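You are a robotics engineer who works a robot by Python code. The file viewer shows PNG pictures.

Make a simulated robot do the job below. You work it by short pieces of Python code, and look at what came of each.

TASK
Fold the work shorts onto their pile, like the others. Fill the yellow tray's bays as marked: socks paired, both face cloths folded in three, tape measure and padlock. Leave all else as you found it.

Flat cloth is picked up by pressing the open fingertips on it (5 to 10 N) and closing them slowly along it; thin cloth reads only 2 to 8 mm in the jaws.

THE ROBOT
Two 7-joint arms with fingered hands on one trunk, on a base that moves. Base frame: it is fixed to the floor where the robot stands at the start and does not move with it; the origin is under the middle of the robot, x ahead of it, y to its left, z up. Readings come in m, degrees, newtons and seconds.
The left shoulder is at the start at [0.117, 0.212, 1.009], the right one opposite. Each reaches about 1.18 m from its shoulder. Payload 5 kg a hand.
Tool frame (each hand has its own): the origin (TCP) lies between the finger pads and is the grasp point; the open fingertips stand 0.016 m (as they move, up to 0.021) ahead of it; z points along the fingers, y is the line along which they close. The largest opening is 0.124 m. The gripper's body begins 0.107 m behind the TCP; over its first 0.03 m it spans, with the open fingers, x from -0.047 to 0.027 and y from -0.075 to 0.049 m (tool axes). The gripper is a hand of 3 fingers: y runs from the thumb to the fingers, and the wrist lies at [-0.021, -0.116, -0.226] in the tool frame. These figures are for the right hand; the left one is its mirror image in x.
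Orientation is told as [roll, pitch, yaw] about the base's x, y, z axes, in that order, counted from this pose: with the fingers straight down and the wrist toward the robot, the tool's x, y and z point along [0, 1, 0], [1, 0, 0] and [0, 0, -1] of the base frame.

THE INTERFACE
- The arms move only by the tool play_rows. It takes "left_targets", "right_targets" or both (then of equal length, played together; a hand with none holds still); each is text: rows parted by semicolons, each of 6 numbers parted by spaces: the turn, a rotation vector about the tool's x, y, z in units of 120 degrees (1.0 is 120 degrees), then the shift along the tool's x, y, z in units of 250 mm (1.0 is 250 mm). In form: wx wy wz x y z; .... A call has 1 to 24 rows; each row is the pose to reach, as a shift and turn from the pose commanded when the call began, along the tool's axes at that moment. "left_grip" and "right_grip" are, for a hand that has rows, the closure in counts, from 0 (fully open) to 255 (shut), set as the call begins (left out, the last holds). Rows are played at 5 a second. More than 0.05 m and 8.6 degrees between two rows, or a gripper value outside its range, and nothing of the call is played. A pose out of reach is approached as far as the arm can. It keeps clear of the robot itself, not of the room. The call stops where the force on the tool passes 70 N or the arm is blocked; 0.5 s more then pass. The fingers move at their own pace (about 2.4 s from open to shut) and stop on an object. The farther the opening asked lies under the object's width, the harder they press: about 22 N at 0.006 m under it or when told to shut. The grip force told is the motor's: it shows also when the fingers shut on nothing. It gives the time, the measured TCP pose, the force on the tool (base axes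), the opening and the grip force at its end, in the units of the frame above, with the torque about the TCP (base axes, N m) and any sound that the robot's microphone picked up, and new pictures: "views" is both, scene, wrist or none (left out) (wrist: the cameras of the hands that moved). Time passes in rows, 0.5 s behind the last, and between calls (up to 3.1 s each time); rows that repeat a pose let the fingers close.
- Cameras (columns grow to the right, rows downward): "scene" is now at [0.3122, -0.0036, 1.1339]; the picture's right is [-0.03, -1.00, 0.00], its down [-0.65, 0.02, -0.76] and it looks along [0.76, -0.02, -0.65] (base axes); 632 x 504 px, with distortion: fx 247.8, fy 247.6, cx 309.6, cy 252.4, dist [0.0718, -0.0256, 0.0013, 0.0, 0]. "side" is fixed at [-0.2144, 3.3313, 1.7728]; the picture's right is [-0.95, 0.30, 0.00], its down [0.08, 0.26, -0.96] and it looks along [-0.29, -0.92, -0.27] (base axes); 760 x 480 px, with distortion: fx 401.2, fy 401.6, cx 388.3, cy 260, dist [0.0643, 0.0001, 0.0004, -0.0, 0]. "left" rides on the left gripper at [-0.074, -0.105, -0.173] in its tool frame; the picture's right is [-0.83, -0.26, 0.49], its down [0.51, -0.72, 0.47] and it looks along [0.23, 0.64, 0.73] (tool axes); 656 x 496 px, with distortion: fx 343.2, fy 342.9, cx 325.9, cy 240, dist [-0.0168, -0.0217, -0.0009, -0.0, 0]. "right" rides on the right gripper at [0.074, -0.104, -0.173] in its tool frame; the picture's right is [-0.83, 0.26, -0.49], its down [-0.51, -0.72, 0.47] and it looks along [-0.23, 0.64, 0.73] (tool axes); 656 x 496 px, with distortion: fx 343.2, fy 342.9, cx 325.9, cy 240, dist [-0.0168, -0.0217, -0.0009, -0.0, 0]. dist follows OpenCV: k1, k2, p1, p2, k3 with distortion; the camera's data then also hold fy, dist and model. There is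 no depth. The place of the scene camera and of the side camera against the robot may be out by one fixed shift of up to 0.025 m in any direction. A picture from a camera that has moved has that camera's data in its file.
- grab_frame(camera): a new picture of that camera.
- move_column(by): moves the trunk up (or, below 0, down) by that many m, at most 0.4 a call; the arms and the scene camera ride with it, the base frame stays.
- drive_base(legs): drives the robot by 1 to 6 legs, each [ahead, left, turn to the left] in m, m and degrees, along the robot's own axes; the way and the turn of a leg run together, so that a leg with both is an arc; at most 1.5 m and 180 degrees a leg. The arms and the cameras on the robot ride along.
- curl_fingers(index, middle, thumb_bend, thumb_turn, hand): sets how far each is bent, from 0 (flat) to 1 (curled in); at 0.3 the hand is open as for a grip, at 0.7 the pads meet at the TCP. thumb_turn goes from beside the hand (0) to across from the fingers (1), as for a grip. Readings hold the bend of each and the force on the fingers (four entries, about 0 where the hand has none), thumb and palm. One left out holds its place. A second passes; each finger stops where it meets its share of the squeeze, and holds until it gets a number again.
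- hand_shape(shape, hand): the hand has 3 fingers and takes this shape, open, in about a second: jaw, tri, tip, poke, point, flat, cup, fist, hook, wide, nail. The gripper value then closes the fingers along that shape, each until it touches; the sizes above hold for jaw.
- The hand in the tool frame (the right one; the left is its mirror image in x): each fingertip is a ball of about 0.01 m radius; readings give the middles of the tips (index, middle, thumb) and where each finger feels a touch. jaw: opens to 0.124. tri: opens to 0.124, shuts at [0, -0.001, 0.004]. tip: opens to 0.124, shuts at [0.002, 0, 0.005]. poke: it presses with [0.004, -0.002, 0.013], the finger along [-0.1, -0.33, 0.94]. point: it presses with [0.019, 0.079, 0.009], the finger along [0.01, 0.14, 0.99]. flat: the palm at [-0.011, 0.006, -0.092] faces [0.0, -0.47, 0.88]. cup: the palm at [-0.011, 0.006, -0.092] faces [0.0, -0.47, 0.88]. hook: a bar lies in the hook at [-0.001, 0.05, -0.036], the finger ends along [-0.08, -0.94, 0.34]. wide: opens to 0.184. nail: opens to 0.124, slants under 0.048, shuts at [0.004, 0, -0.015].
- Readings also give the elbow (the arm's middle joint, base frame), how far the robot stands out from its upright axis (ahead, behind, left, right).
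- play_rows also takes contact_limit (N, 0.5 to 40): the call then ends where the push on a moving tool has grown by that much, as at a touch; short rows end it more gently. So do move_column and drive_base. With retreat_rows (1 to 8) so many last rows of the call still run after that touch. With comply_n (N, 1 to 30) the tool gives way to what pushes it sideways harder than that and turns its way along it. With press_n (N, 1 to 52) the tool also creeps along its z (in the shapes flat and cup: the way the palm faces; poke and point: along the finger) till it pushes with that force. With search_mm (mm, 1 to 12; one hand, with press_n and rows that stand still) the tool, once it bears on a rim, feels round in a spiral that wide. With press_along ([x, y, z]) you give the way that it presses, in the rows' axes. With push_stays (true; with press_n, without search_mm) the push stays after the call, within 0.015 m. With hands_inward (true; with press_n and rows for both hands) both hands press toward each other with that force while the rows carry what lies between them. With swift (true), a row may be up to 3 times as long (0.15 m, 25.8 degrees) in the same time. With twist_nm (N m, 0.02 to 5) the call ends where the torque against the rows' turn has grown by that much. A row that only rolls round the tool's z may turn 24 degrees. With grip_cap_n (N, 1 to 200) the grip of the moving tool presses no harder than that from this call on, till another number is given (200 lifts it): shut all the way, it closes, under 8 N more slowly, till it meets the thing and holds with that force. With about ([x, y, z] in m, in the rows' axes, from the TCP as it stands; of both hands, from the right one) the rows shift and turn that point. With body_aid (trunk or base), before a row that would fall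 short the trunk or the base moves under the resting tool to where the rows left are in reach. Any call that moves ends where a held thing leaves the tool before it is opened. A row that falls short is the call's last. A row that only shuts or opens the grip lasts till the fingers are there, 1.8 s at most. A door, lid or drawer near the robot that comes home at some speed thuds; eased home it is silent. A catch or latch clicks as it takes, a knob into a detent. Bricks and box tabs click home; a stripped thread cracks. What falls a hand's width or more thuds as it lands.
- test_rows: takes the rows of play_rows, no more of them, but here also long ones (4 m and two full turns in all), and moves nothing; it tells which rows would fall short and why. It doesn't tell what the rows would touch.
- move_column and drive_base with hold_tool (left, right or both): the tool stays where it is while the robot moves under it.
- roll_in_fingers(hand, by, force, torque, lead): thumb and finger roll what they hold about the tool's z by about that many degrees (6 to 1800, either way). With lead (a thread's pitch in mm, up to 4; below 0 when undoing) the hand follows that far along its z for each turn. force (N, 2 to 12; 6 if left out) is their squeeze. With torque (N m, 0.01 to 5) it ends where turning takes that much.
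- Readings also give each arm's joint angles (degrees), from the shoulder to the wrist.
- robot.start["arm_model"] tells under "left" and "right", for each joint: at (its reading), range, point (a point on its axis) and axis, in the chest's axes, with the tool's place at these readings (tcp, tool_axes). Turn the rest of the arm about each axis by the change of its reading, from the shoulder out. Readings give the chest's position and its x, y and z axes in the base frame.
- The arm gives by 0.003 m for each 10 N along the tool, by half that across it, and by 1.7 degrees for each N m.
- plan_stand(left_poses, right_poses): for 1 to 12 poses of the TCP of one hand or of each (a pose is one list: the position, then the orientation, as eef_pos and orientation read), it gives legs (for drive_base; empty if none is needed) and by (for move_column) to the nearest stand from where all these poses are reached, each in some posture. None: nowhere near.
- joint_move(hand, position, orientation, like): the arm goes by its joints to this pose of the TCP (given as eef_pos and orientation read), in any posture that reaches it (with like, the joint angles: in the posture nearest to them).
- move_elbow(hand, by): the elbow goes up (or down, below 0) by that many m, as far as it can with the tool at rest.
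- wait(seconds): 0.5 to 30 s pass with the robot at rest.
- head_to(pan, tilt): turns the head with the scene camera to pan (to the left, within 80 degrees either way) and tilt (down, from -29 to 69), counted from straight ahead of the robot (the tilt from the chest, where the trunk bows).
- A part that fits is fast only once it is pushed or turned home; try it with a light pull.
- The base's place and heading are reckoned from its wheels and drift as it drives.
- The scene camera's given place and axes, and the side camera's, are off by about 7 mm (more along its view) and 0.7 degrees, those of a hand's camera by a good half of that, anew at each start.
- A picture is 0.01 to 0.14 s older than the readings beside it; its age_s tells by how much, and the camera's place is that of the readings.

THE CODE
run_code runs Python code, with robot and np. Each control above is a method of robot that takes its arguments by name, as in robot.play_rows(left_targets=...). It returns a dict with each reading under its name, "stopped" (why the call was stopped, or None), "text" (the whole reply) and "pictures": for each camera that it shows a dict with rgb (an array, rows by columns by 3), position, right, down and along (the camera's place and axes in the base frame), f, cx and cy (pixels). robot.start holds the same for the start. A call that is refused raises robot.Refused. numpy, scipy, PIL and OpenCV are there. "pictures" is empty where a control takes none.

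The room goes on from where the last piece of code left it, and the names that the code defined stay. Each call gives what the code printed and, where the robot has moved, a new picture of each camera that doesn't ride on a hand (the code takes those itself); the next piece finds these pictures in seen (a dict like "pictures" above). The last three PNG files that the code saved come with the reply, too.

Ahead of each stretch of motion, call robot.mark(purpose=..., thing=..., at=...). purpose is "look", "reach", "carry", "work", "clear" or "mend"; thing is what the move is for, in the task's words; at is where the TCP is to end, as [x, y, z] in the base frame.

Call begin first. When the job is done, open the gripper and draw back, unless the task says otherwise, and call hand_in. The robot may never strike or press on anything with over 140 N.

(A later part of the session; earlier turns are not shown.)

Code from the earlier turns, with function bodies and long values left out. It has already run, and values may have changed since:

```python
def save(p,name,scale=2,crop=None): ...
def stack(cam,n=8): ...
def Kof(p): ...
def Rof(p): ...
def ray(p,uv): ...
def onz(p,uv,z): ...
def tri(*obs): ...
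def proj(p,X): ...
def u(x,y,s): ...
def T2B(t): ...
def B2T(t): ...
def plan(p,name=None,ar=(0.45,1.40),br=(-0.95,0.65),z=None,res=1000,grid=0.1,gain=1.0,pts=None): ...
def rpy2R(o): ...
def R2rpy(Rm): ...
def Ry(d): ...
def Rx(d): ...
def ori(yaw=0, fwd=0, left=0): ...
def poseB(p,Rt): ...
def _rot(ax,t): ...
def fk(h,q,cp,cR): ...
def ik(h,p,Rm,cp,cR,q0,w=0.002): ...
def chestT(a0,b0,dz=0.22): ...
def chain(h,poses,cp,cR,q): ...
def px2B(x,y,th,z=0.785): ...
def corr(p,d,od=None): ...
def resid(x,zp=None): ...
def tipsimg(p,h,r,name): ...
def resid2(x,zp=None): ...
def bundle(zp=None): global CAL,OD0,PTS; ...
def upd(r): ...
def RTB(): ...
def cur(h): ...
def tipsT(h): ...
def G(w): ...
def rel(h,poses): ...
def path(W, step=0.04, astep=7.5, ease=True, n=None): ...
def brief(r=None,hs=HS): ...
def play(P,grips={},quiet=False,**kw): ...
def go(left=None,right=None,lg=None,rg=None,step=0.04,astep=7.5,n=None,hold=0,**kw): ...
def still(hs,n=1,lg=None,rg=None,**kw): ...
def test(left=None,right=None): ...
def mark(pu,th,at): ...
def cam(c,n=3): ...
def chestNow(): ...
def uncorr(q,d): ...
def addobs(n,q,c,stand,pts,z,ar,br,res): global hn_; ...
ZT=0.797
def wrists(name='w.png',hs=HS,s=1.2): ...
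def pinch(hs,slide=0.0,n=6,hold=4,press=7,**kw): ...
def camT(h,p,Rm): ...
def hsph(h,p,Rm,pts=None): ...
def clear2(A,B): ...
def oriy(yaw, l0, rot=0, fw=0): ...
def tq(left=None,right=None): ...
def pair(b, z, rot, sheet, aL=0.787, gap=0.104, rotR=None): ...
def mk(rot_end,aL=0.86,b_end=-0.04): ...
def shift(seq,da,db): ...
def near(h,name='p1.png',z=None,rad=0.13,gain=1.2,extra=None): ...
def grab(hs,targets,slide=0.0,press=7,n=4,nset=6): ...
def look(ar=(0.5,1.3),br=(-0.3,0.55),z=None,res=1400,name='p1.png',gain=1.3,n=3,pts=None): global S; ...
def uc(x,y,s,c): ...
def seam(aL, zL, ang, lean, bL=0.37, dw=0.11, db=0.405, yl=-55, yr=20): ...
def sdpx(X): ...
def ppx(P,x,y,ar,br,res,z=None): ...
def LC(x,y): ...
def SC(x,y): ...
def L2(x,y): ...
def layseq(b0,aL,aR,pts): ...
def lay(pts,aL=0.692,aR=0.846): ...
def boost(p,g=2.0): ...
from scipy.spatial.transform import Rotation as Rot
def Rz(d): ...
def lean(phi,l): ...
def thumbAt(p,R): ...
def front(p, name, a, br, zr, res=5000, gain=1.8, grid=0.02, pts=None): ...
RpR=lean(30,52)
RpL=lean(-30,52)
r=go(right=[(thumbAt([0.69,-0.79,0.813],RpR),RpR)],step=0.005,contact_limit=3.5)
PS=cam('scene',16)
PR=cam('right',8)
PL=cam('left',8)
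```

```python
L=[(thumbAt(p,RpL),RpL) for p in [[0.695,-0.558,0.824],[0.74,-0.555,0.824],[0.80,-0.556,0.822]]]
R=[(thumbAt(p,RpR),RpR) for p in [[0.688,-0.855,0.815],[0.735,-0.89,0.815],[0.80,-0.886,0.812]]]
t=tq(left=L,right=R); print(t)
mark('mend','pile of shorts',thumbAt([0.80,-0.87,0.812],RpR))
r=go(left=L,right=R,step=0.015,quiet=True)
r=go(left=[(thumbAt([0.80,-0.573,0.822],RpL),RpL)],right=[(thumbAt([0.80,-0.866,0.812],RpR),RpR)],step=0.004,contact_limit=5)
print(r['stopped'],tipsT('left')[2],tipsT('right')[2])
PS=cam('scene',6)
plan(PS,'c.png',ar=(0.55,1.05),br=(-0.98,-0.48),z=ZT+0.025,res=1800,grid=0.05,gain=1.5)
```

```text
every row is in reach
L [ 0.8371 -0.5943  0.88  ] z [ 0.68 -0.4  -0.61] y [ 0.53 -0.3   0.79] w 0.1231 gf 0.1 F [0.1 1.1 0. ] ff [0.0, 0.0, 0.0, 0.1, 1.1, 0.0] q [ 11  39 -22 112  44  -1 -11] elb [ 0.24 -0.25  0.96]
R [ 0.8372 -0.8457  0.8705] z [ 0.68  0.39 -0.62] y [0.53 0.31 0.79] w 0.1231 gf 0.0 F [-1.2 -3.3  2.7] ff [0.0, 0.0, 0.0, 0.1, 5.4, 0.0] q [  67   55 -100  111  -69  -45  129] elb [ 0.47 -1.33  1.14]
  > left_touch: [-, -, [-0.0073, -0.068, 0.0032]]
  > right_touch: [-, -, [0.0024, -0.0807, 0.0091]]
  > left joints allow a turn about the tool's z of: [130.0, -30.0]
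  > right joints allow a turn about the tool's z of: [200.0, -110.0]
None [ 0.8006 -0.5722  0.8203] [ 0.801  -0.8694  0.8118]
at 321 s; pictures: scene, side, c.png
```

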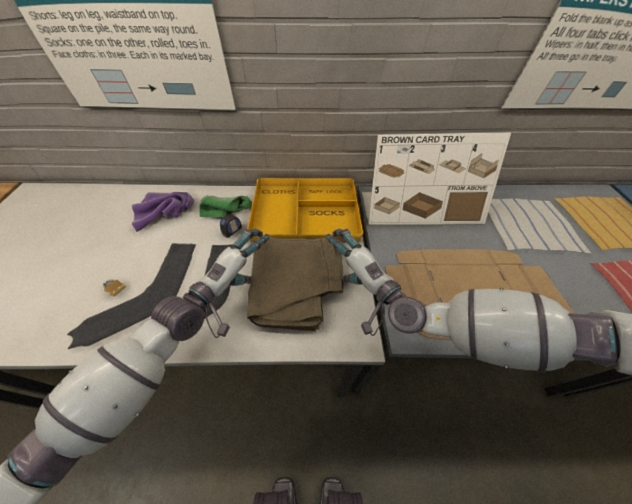

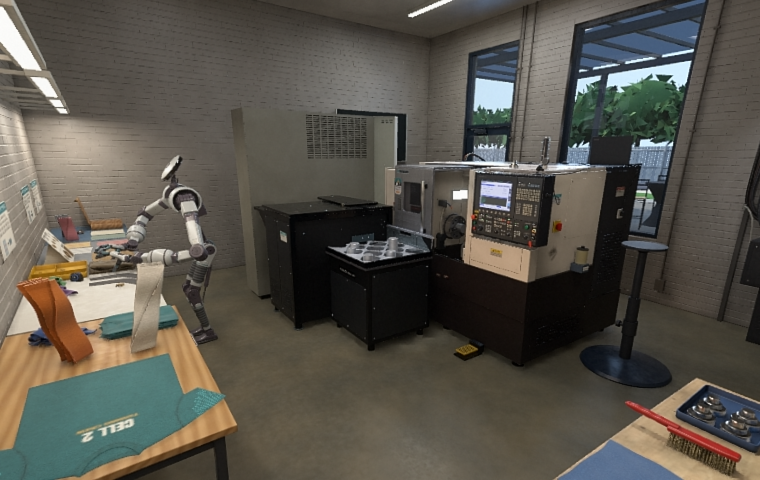

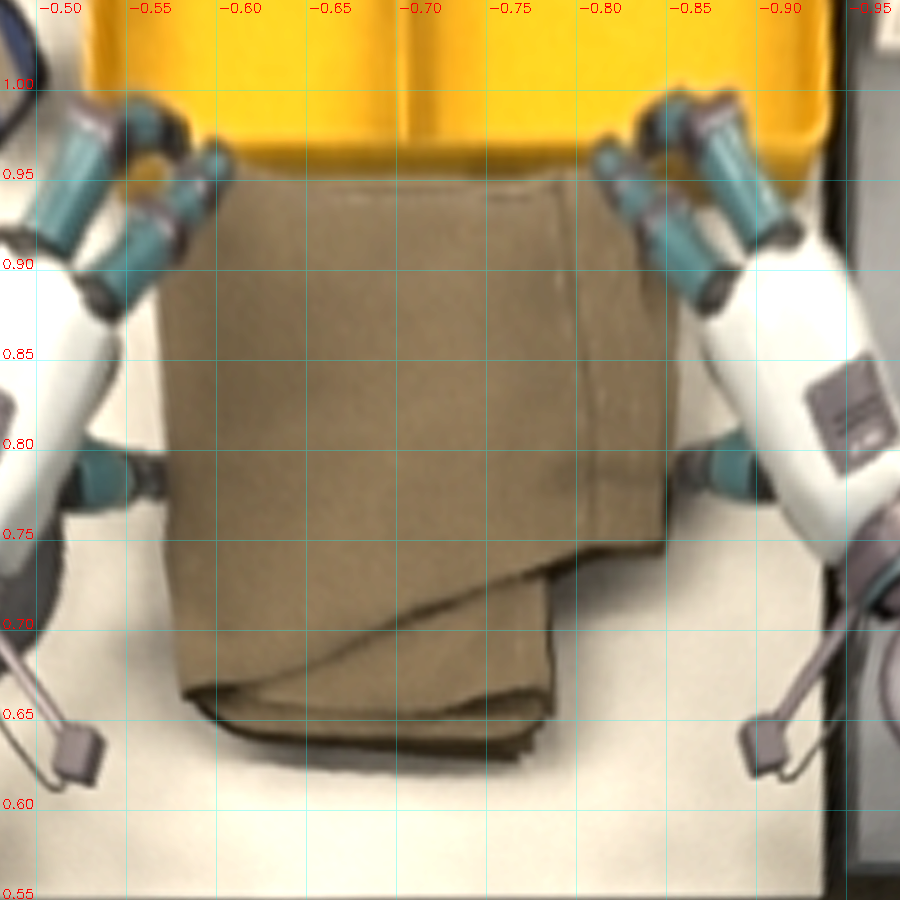

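```python
mark('mend','pile of shorts',thumbAt([0.768,-0.874,0.814],RpR))
L=[(thumbAt(p,RpL),RpL) for p in [[0.80,-0.579,0.822],[0.783,-0.583,0.822]]]
R=[(thumbAt(p,RpR),RpR) for p in [[0.80,-0.866,0.8135],[0.781,-0.870,0.8135]]]
r=go(left=L,right=R,step=0.003,contact_limit=12)
print(r['stopped'],tipsT('left')[2],tipsT('right')[2])
PS=cam('scene',6)
plan(PS,'c.png',ar=(0.55,1.05),br=(-0.98,-0.48),z=ZT+0.025,res=1800,grid=0.05,gain=1.5)
```

```text
L [ 0.8208 -0.603   0.8793] z [ 0.68 -0.39 -0.62] y [ 0.53 -0.32  0.78] w 0.1227 gf 0.0 F [1.3 6.4 0.6] ff [0.1, 0.1, 0.1, 0.0, 6.7, 0.0] q [  9  37 -20 114  43  -3 -12] elb [ 0.22 -0.26  0.95]
R [ 0.8191 -0.85    0.8706] z [ 0.68  0.39 -0.61] y [0.53 0.31 0.79] w 0.1227 gf 0.2 F [ 1.4 -5.3  0.2] ff [0.0, 0.0, 0.0, 0.1, 5.3, 0.0] q [  67   56 -101  113  -70  -46  129] elb [ 0.46 -1.34  1.15]
  > left_touch: [-, -, [-0.0073, -0.0722, 0.0063]]
  > right_touch: [-, -, [0.0076, -0.0702, 0.0052]]
  > left joints allow a turn about the tool's z of: [130.0, -30.0]
  > right joints allow a turn about the tool's z of: [200.0, -110.0]
None [ 0.7836 -0.5798  0.8214] [ 0.7832 -0.8714  0.8129]
at 324 s; pictures: scene, side, c.png
```

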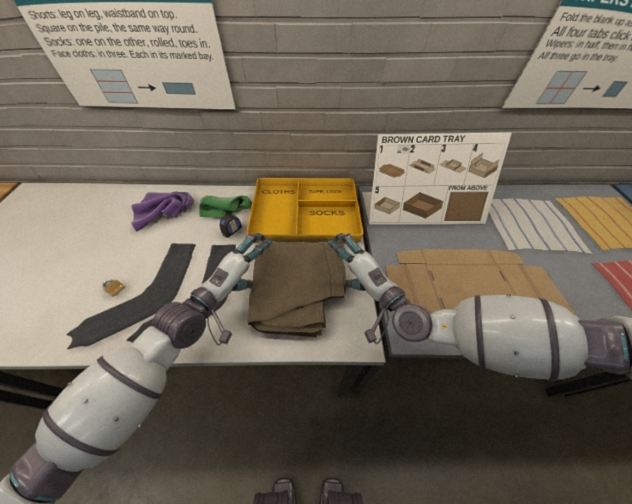

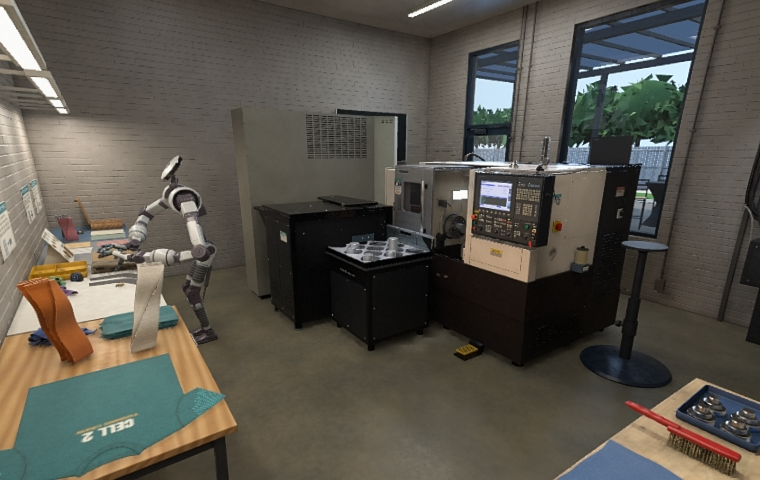

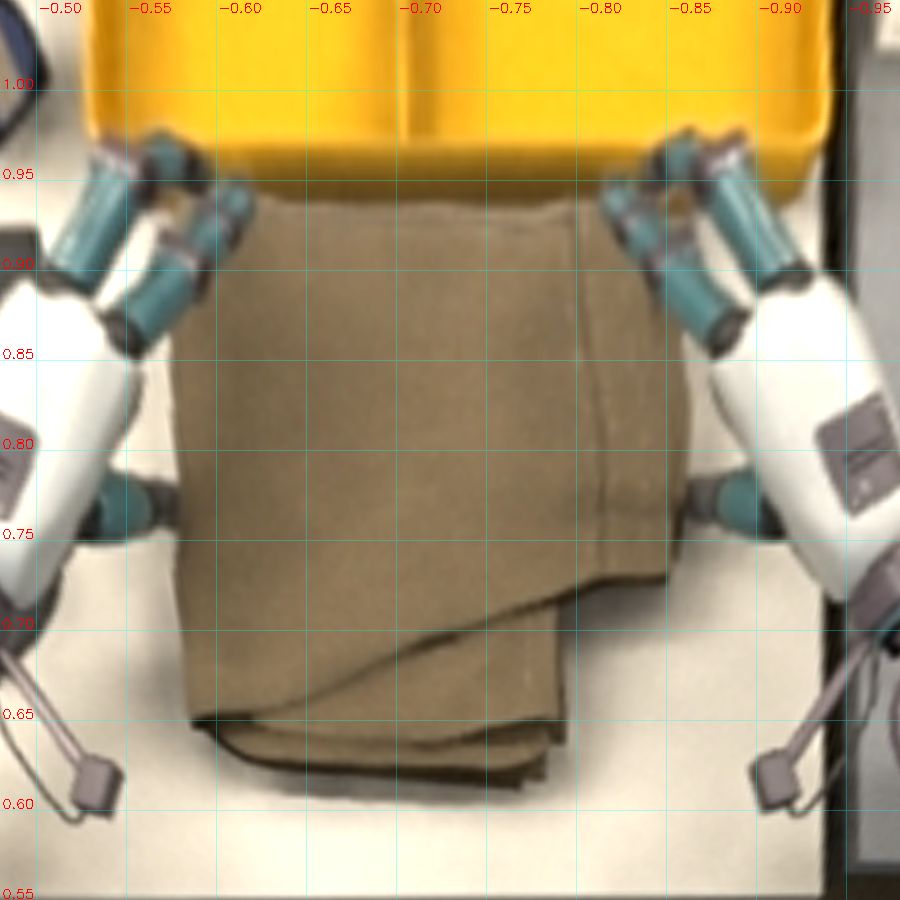

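```python
L=[(thumbAt([0.766,-0.584,0.822],RpL),RpL)]
R=[(thumbAt([0.759,-0.872,0.8135],RpR),RpR)]
r=go(left=L,right=R,step=0.004,contact_limit=12)
mark('clear','pile of shorts',[0.80,-0.86,0.97])
L=[(thumbAt([0.765,-0.562,0.826],RpL),RpL),(thumbAt([0.76,-0.55,0.88],lean(-35,40)),lean(-35,40)),([0.76,-0.55,0.96],lean(-45,15))]
R=[(thumbAt([0.758,-0.893,0.817],RpR),RpR),(thumbAt([0.76,-0.90,0.88],lean(25,40)),lean(25,40)),([0.86,-0.885,0.95],lean(10,15))]
r=go(left=L,right=R,step=0.025,astep=7,lg=G(0.045),rg=G(0.045)) if False else go(left=L[:1],right=R[:1],step=0.011,quiet=True)
r=go(left=L[1:],right=R[1:],step=0.03,astep=7)
PS=cam('scene',10)
plan(PS,'c.png',ar=(0.55,1.05),br=(-0.98,-0.48),z=ZT+0.025,res=1800,grid=0.05,gain=1.5)
```

```text
L [ 0.8032 -0.6049  0.8802] z [ 0.68 -0.39 -0.62] y [ 0.53 -0.31  0.79] w 0.1231 gf 0.1 F [1.3 6.4 0.2] ff [0.0, 0.0, 0.0, 0.1, 7.1, 0.0] q [  6  36 -18 116  42  -3 -12] elb [ 0.2  -0.26  0.95]
R [ 0.7963 -0.8511  0.8713] z [ 0.68  0.39 -0.62] y [0.53 0.32 0.79] w 0.1173 gf 0.0 F [ 1.7 -7.2  0.3] ff [0.0, 0.1, 0.0, 0.1, 6.8, 0.0] q [  65   58 -101  116  -70  -48  127] elb [ 0.45 -1.35  1.15]
  > left_touch: [-, -, [-0.0058, -0.0733, 0.0062]]
  > right_touch: [-, -, [0.0084, -0.0719, 0.0058]]
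  > left joints allow a turn about the tool's z of: [120.0, -30.0]
  > right joints allow a turn about the tool's z of: [190.0, -110.0]
L [ 0.7602 -0.5494  0.9603] z [ 0.18 -0.18 -0.97] y [ 0.69 -0.68  0.25] w 0.118 gf 0.1 F [ 0.2 -0.5  0.5] ff [0.1, 0.0, 0.1, 0.1, 0.0, 0.0] q [ 24  56 -20 127  61 -51  -3] elb [ 0.31 -0.15  1.07]
R [ 0.8597 -0.8859  0.9492] z [ 0.25  0.05 -0.97] y [0.95 0.17 0.25] w 0.1173 gf 0.0 F [-0.3 -0.3  0.1] ff [0.0, 0.0, 0.1, 0.0, 0.0, 0.0] q [  95   54 -104  123   17  -58   86] elb [ 0.54 -1.33  1.27]
  > left joints allow a turn about the tool's z of: [200.0, -100.0]
  > right joints allow a turn about the tool's z of: [100.0, -60.0]
at 330 s; pictures: scene, side, c.png
```

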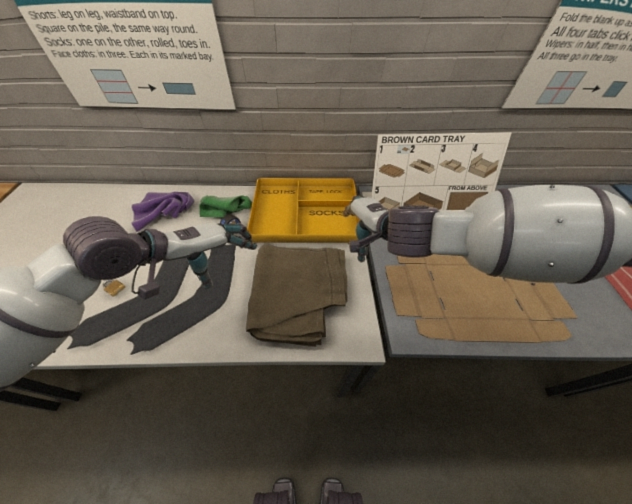

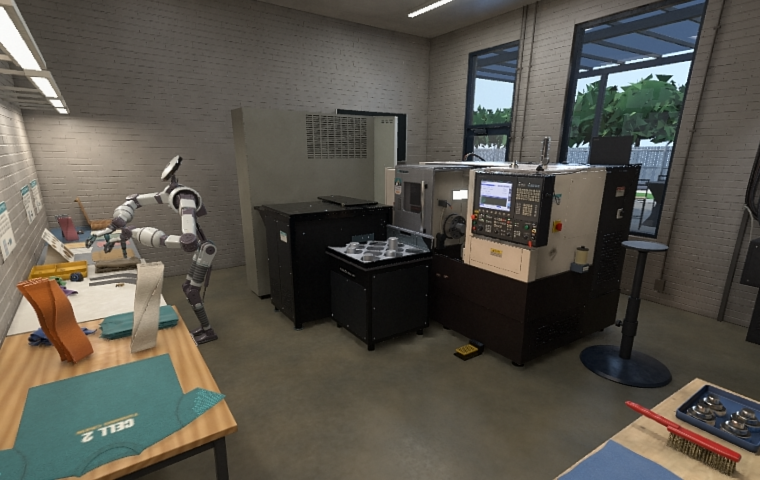

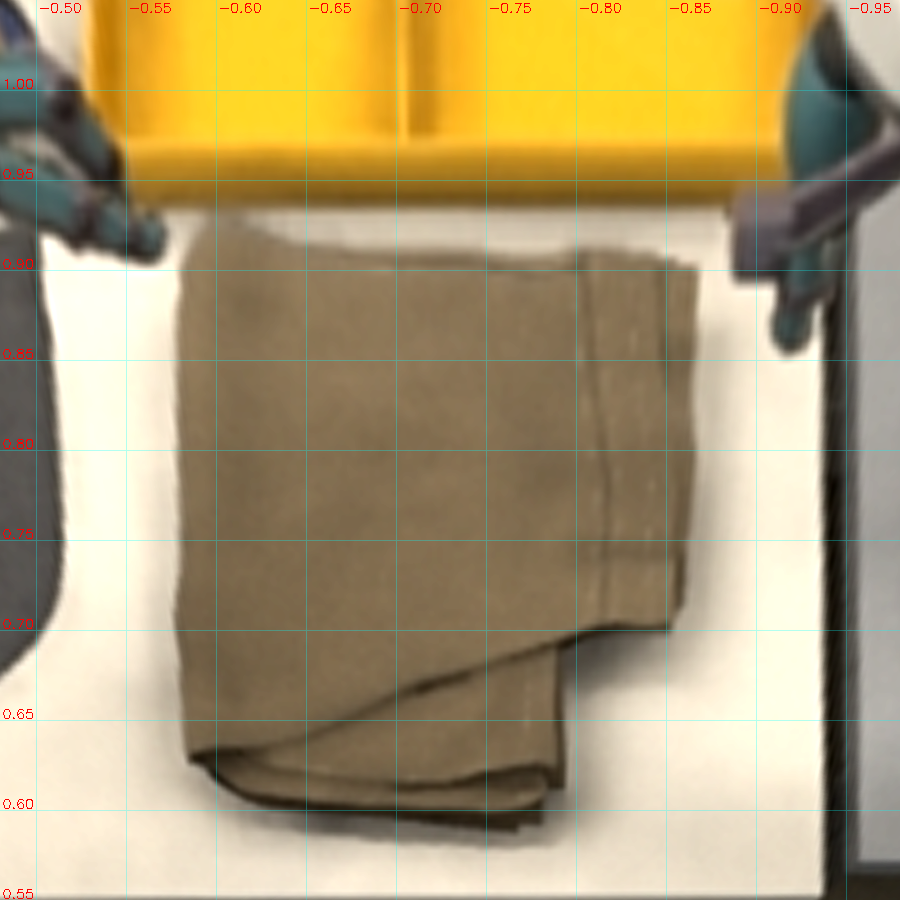

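```python
S_tray=PS
mark('reach','socks',[0.86,-0.465,0.95])
r=robot.drive_base(legs=[[-0.03,0.42,0]]); upd(r); brief(); print(chestNow())
look((0.5,1.3),(-0.65,0.1),name='a.png',res=1500,n=8)
wrists('b.png',s=1.3)
```

```text
L [ 0.7309 -0.1242  0.9607] z [ 0.18 -0.18 -0.97] y [ 0.69 -0.68  0.25] w 0.118 gf 0.1 F [ 0.3 -0.7  0.6] ff [0.1, 0.1, 0.0, 0.1, 0.1, 0.0] q [ 24  56 -20 127  61 -51  -3] elb [0.28 0.28 1.07]
R [ 0.8312 -0.4599  0.9489] z [ 0.25  0.05 -0.97] y [0.95 0.17 0.26] w 0.1173 gf 0.1 F [-0.4 -0.4 -0.3] ff [0.0, 0.0, 0.0, 0.1, 0.1, 0.0] q [  95   54 -104  123   17  -58   86] elb [ 0.51 -0.9   1.27]
(array([ 0.1875, -0.3249,  1.343 ]), array([[ 0.9615,  0.0006,  0.2749],
       [-0.0004,  1.    , -0.0007],
       [-0.2749,  0.0006,  0.9615]]))
at 337 s; pictures: scene, side, a.png, b.png
```

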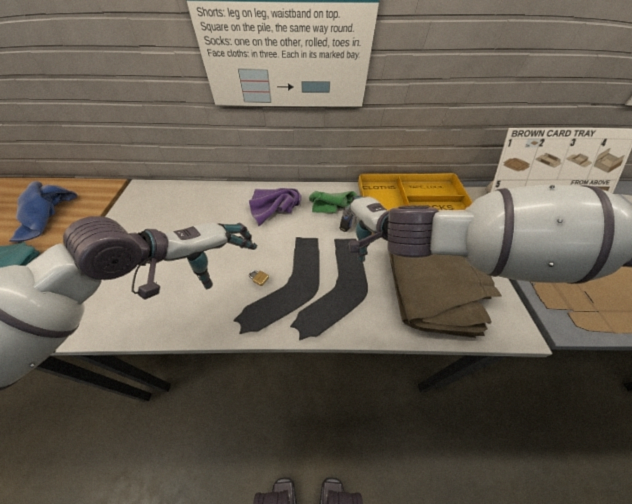

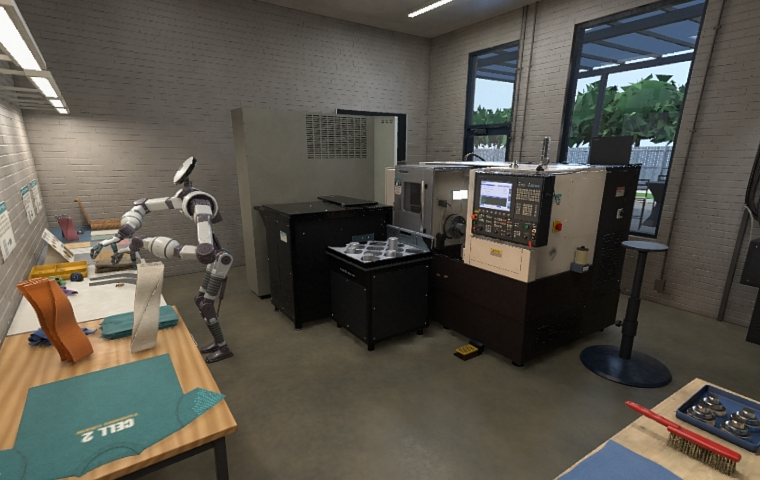

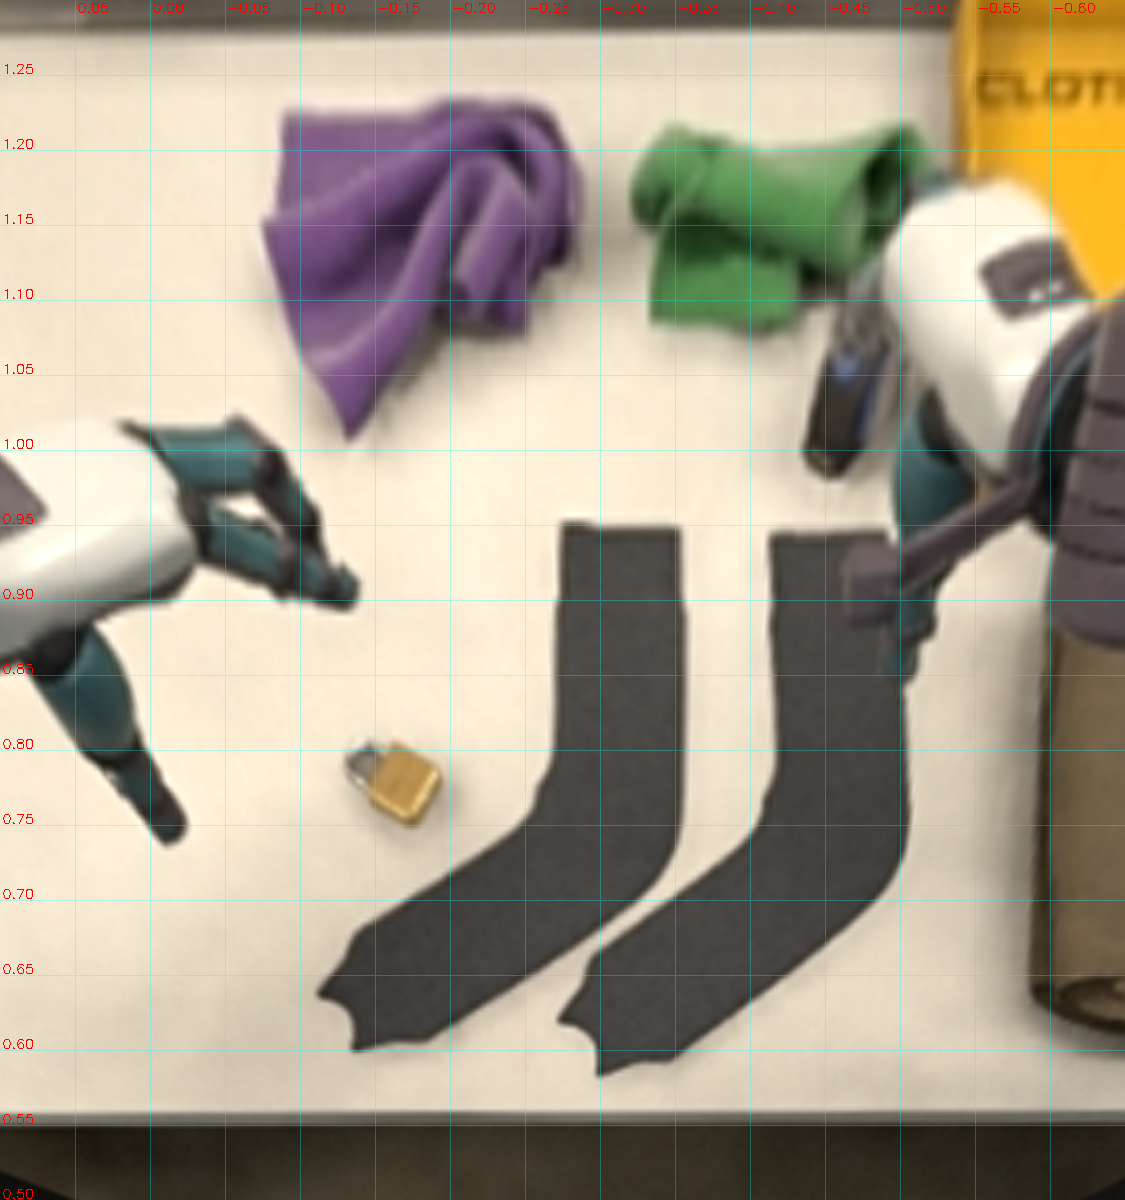

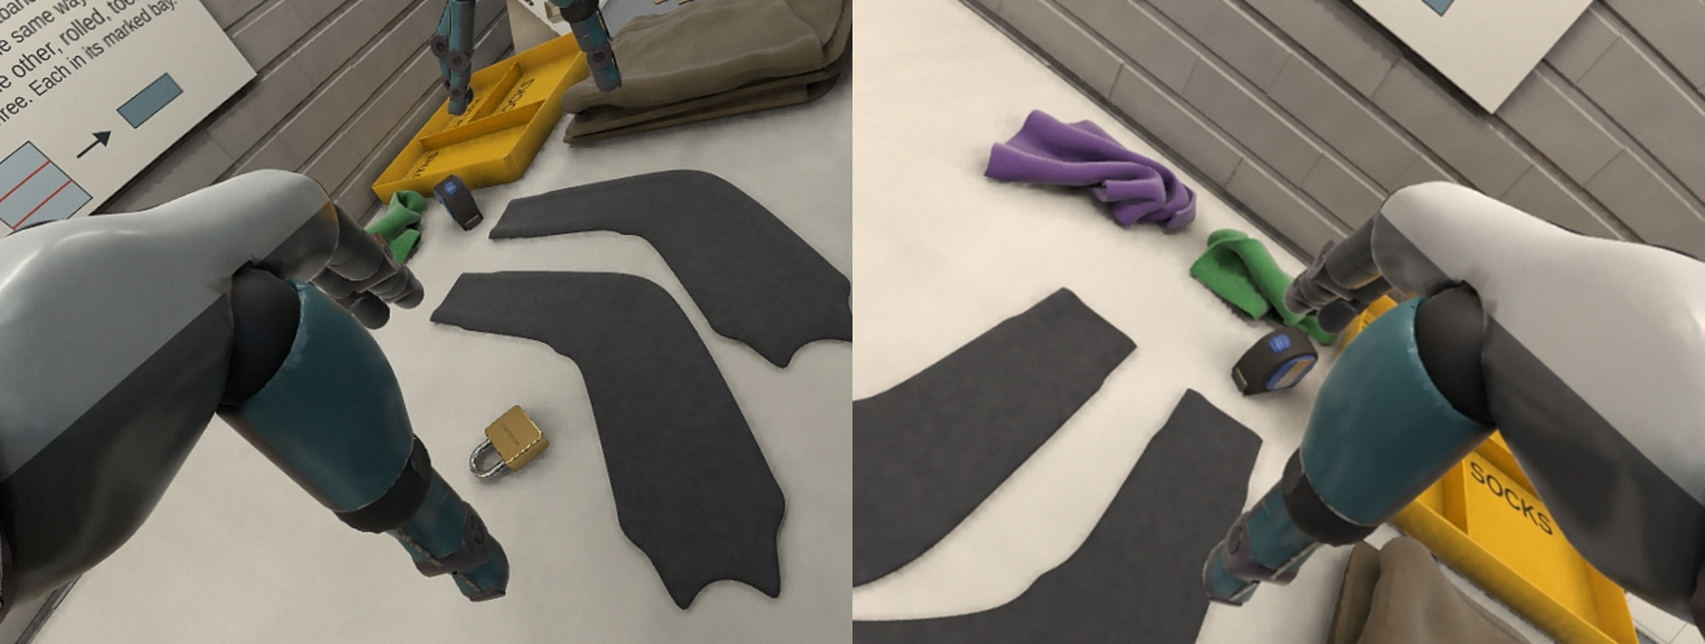

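```python
L=[([0.67,-0.26,0.92],ori(-52,4,-4)),([0.637,-0.33,0.865],ori(-55))]
R=[([0.89,-0.463,0.91],ori(55,6)),([0.922,-0.463,0.855],ori(88))]
Lx=[([0.637,-0.33,0.823],ori(-55)),([0.60,-0.28,0.96],ori(-57)),([0.654,-0.17,0.83],ori(-58))]
Rx=[([0.922,-0.463,0.813],ori(88)),([0.87,-0.43,0.95],ori(86)),([0.927,-0.324,0.82],ori(85))]
t=tq(left=L+Lx,right=R+Rx); print(t)
if 'short' not in t:
    mark('reach','socks',[0.922,-0.463,0.855])
    r=go(left=L,right=R,lg=G(0.04),rg=G(0.036),step=0.03,astep=7,hold=2)
    near('left','a.png',ZT+0.013,rad=0.12,gain=1.6); near('right','b.png',ZT+0.003,rad=0.12,gain=1.6)
```

```text
every row is in reach
L [ 0.6366 -0.3294  0.8653] z [ 0.  0. -1.] y [ 0.57 -0.82  0.  ] w 0.0401 gf 0.0 F [ 0.5 -0.7  0.9] ff [0.1, 0.1, 0.0, 0.1, 0.0, 0.0] q [ 34  34 -45 128  36 -75   5] elb [0.36 0.13 0.96]
R [ 0.9216 -0.4624  0.8556] z [ 0.  0. -1.] y [0.03 1.   0.  ] w 0.0374 gf 0.1 F [-0.2  0.1  0.3] ff [0.1, 0.0, 0.0, 0.0, 0.0, 0.0] q [  96   38 -107   74  127  -47  -72] elb [ 0.6  -0.8   1.26]
  > left_mean force: [0.77, -0.67, 0.7]
  > right_mean force: [0.05, 0.02, 0.21]
  > left joints allow a turn about the tool's z of: [220.0, -130.0]
  > right joints allow a turn about the tool's z of: [30.0, -120.0]
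at 342 s; pictures: scene, side, a.png, b.png
```

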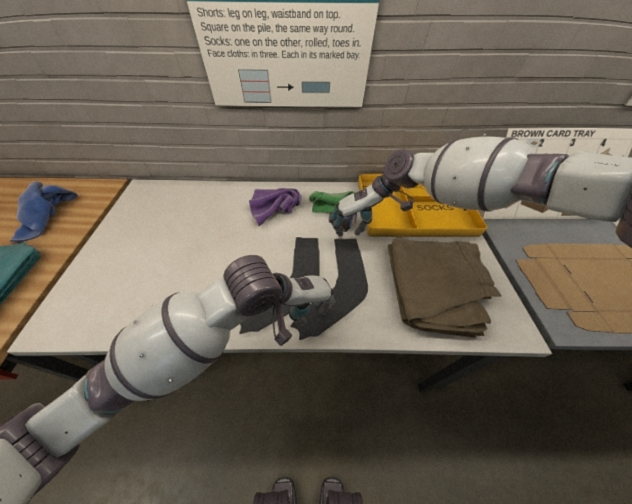

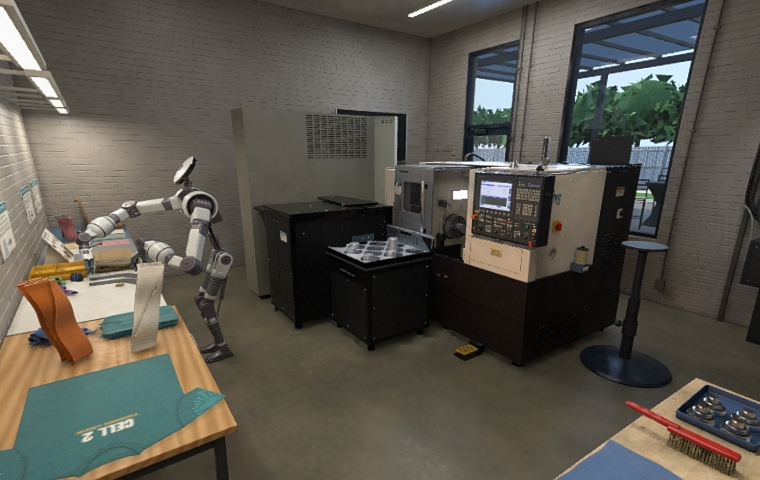

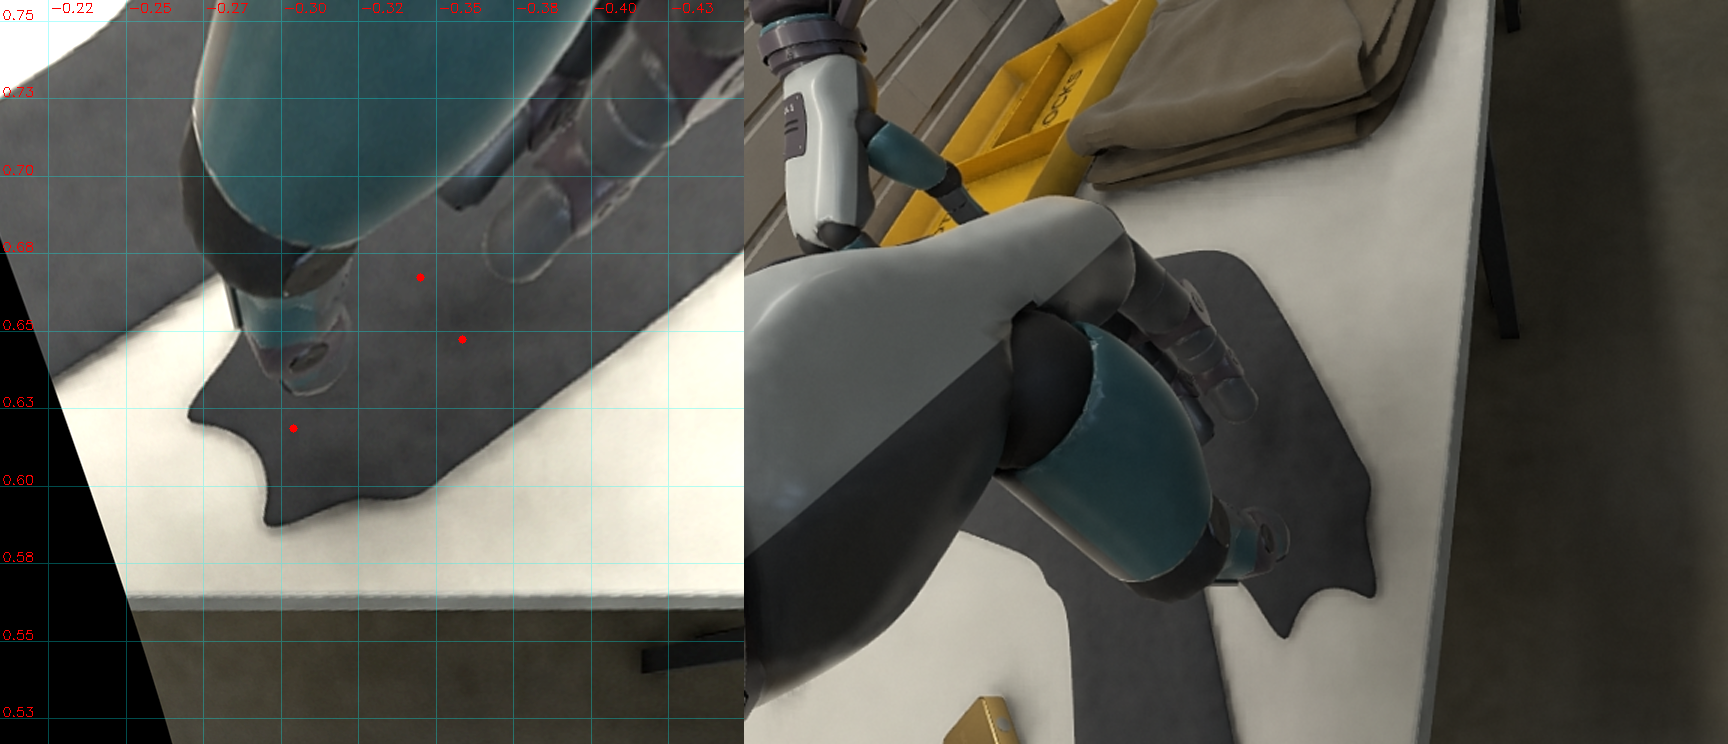

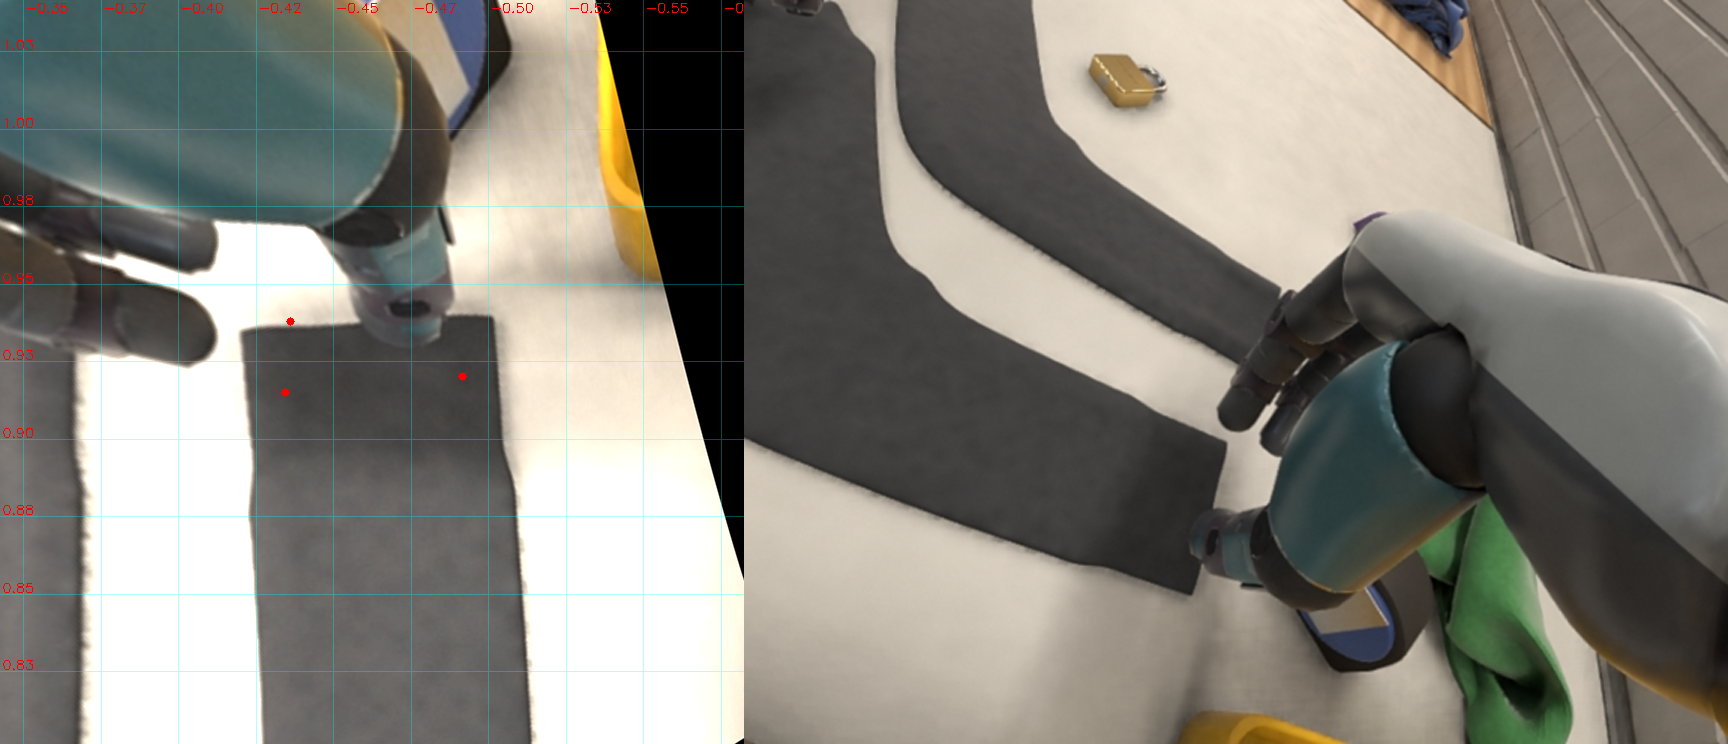

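```python
mark('reach','socks',[0.907,-0.463,0.814])
r=grab(['left','right'],[([0.637,-0.33,0.834],ori(-55)),([0.907,-0.463,0.824],ori(89))],press=7)
n_=np.array([-0.46,-0.887]); 
FL=np.array([0.654,-0.170]); FR=np.array([0.912,-0.324])
def sk(s,h,f=1.0):
    # s: offset to the right of the final chord, h: height; f: share of the along-chord offset left over
    dl=np.array([0.637,-0.33])-FL; dr=np.array([0.907,-0.463])-FR
    ul=dl-(dl@n_)*n_; ur=dr-(dr@n_)*n_
    pl=FL+s*n_*(dl@n_)/0.138+f*ul; pr=FR+s*n_*(dr@n_)/0.138+f*ur
    return ([pl[0],pl[1],0.824+h],ori(-58.5+3.5*f)),([pr[0],pr[1],0.814+h],ori(85.5+3.5*f))
W=[sk(0.138,0.06,1),sk(0.128,0.135,0.5),sk(0.115,0.135,0)]
mark('carry','socks',[FR[0],FR[1],0.822])
r=go(left=[w[0] for w in W],right=[w[1] for w in W],step=0.018)
wrists('b.png',s=1.3)
save(boost(cam('scene',8),1.4),'c.png',6,crop=(210,180,410,360))
```

```text
Traceback (most recent call last):
  File "code110", line 2, in <module>
    r=grab(['left','right'],[([0.637,-0.33,0.834],ori(-55)),([0.907,-0.463,0.824],ori(89))],press=7)
                                                  ~~~^^^^^
  File "code6", line 13, in ori
    return Rx(left)@Ry(-fwd)@Rz(yaw)@RREF
           ~~^^^^^^
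TypeError: 'list' object is not callable
at 342 s; pictures: none, as the robot has not moved
```

```python
def Rx(d): return Rot.from_euler('x',d,degrees=True).as_matrix()
assert np.allclose(ori(-90,0,-30)[:,2],[0,-0.5,-0.866],atol=1e-3)
mark('reach','socks',[0.907,-0.463,0.814])
r=grab(['left','right'],[([0.637,-0.33,0.834],ori(-55)),([0.907,-0.463,0.824],ori(89))],press=7)
n_=np.array([-0.46,-0.887]); 
FL=np.array([0.654,-0.170]); FR=np.array([0.912,-0.324])
def sk(s,h,f=1.0):
    dl=np.array([0.637,-0.33])-FL; dr=np.array([0.907,-0.463])-FR
    ul=dl-(dl@n_)*n_; ur=dr-(dr@n_)*n_
    pl=FL+s*n_*(dl@n_)/0.138+f*ul; pr=FR+s*n_*(dr@n_)/0.138+f*ur
    return ([pl[0],pl[1],0.824+h],ori(-58.5+3.5*f)),([pr[0],pr[1],0.814+h],ori(85.5+3.5*f))
W_=[sk(0.138,0.06,1),sk(0.128,0.135,0.5),sk(0.115,0.135,0)]
mark('carry','socks',[FR[0],FR[1],0.822])
r=go(left=[w[0] for w in W_],right=[w[1] for w in W_],step=0.018)
wrists('b.png',s=1.3)
save(boost(cam('scene',8),1.4),'c.png',6,crop=(210,180,410,360))
```

```text
contact [array([ 0.6363, -0.3299,  0.8234]), array([ 0.9079, -0.4625,  0.8106])] [1.0, 7.8]
L [ 0.6369 -0.3304  0.8206] z [ 0. -0. -1.] y [ 0.58 -0.82  0.  ] w 0.0 gf 21.8 F [ 1.  -0.9  6.2] ff [0.1, 0.0, 0.1, 0.0, 0.0, 0.0] q [ 31  34 -46 124  34 -70   3] elb [0.34 0.13 0.95]
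R [ 0.9076 -0.4621  0.8114] z [ 0.  0. -1.] y [0.02 1.   0.  ] w 0.0 gf 21.6 F [-1.   0.7  5.1] ff [0.1, 0.0, 0.0, 0.0, 0.0, 0.0] q [  92   37 -105   73  126  -46  -74] elb [ 0.59 -0.8   1.23]
  > left_mean force: [1.42, -1.26, 6.62]
  > right_mean force: [-0.51, -0.04, 6.81]
  > left joints allow a turn about the tool's z of: [220.0, -140.0]
  > right joints allow a turn about the tool's z of: [30.0, -120.0]
L [ 0.5966 -0.2801  0.9558] z [-0. -0. -1.] y [ 0.52 -0.85  0.  ] w 0.0 gf 22.1 F [ 0.7 -0.8  0.8] ff [0.0, 0.0, 0.1, 0.0, 0.0, 0.0] q [ 36  41 -38 140  48 -81   6] elb [0.36 0.18 0.99]
R [ 0.8638 -0.4166  0.9462] z [-0.01 -0.   -1.  ] y [ 0.07  1.   -0.  ] w 0.0 gf 22.3 F [-0.   0.2  0.1] ff [0.0, 0.1, 0.0, 0.0, 0.0, 0.0] q [ 105   42 -109   92  119  -44  -53] elb [ 0.58 -0.83  1.32]
  > left joints allow a turn about the tool's z of: [220.0, -20.0]
  > right joints allow a turn about the tool's z of: [20.0, -140.0]
at 351 s; pictures: scene, side, b.png, c.png
```

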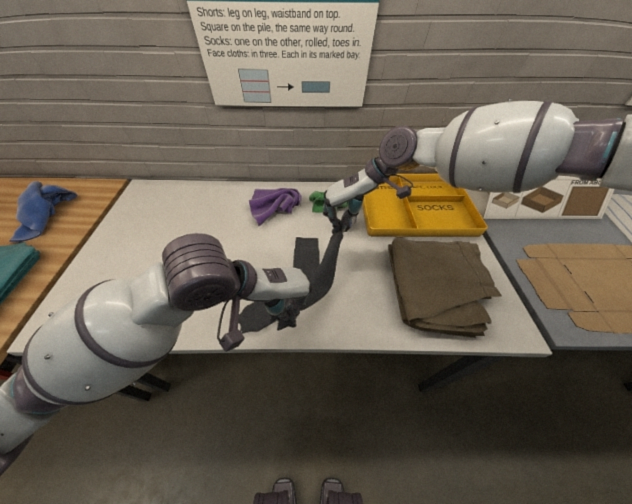

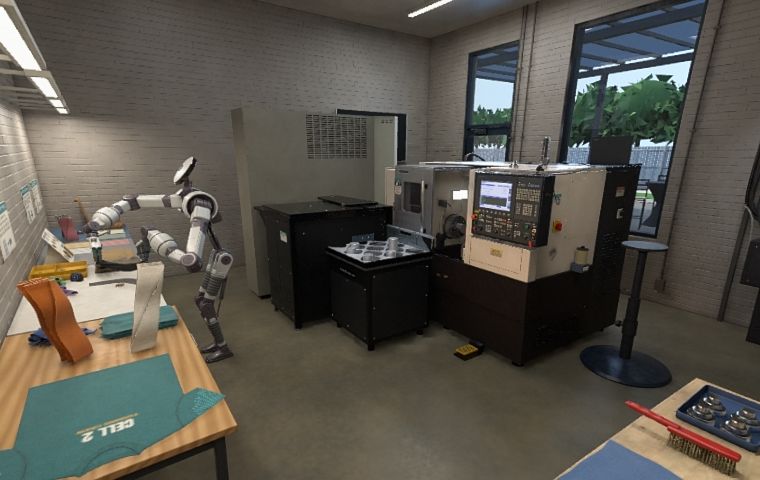

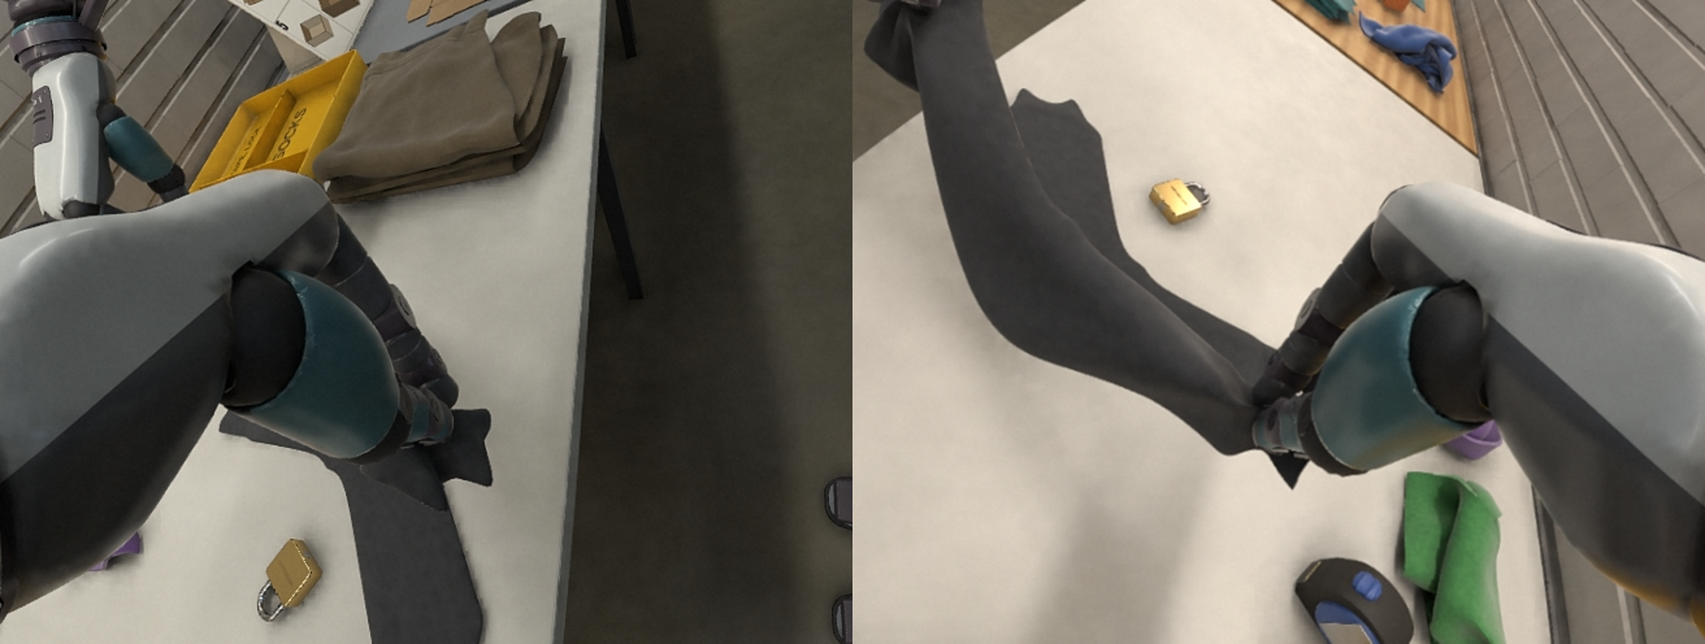

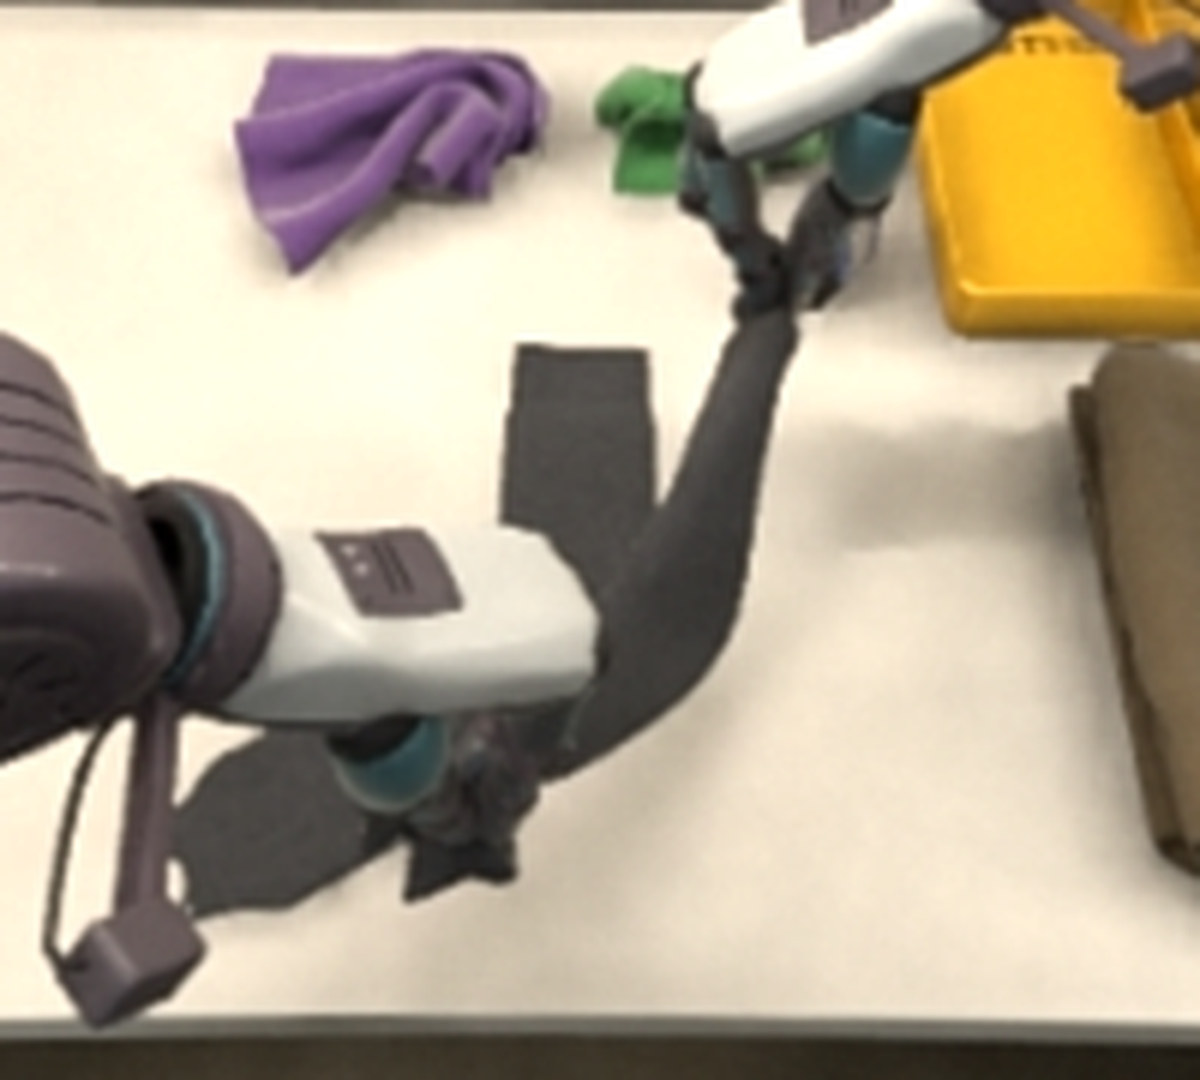

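```python
PS=cam('scene',8);PR=cam('right',5);PL=cam('left',5)
X,e=tri((PS,(329.2,290.8)),(PR,(114,254))); print(np.round(B2T(X),3),e)
plan(PR,'a.png',ar=(0.55,1.0),br=(-0.55,-0.05),z=ZT+0.003,res=1600,grid=0.05,gain=1.5)
plan(PL,'b.png',ar=(0.55,1.0),br=(-0.55,-0.05),z=ZT+0.013,res=1600,grid=0.05,gain=1.5)
```

```text
[ 0.717 -0.385  0.822] [0.0009, 0.0009]
at 351 s; pictures: a.png, b.png
```

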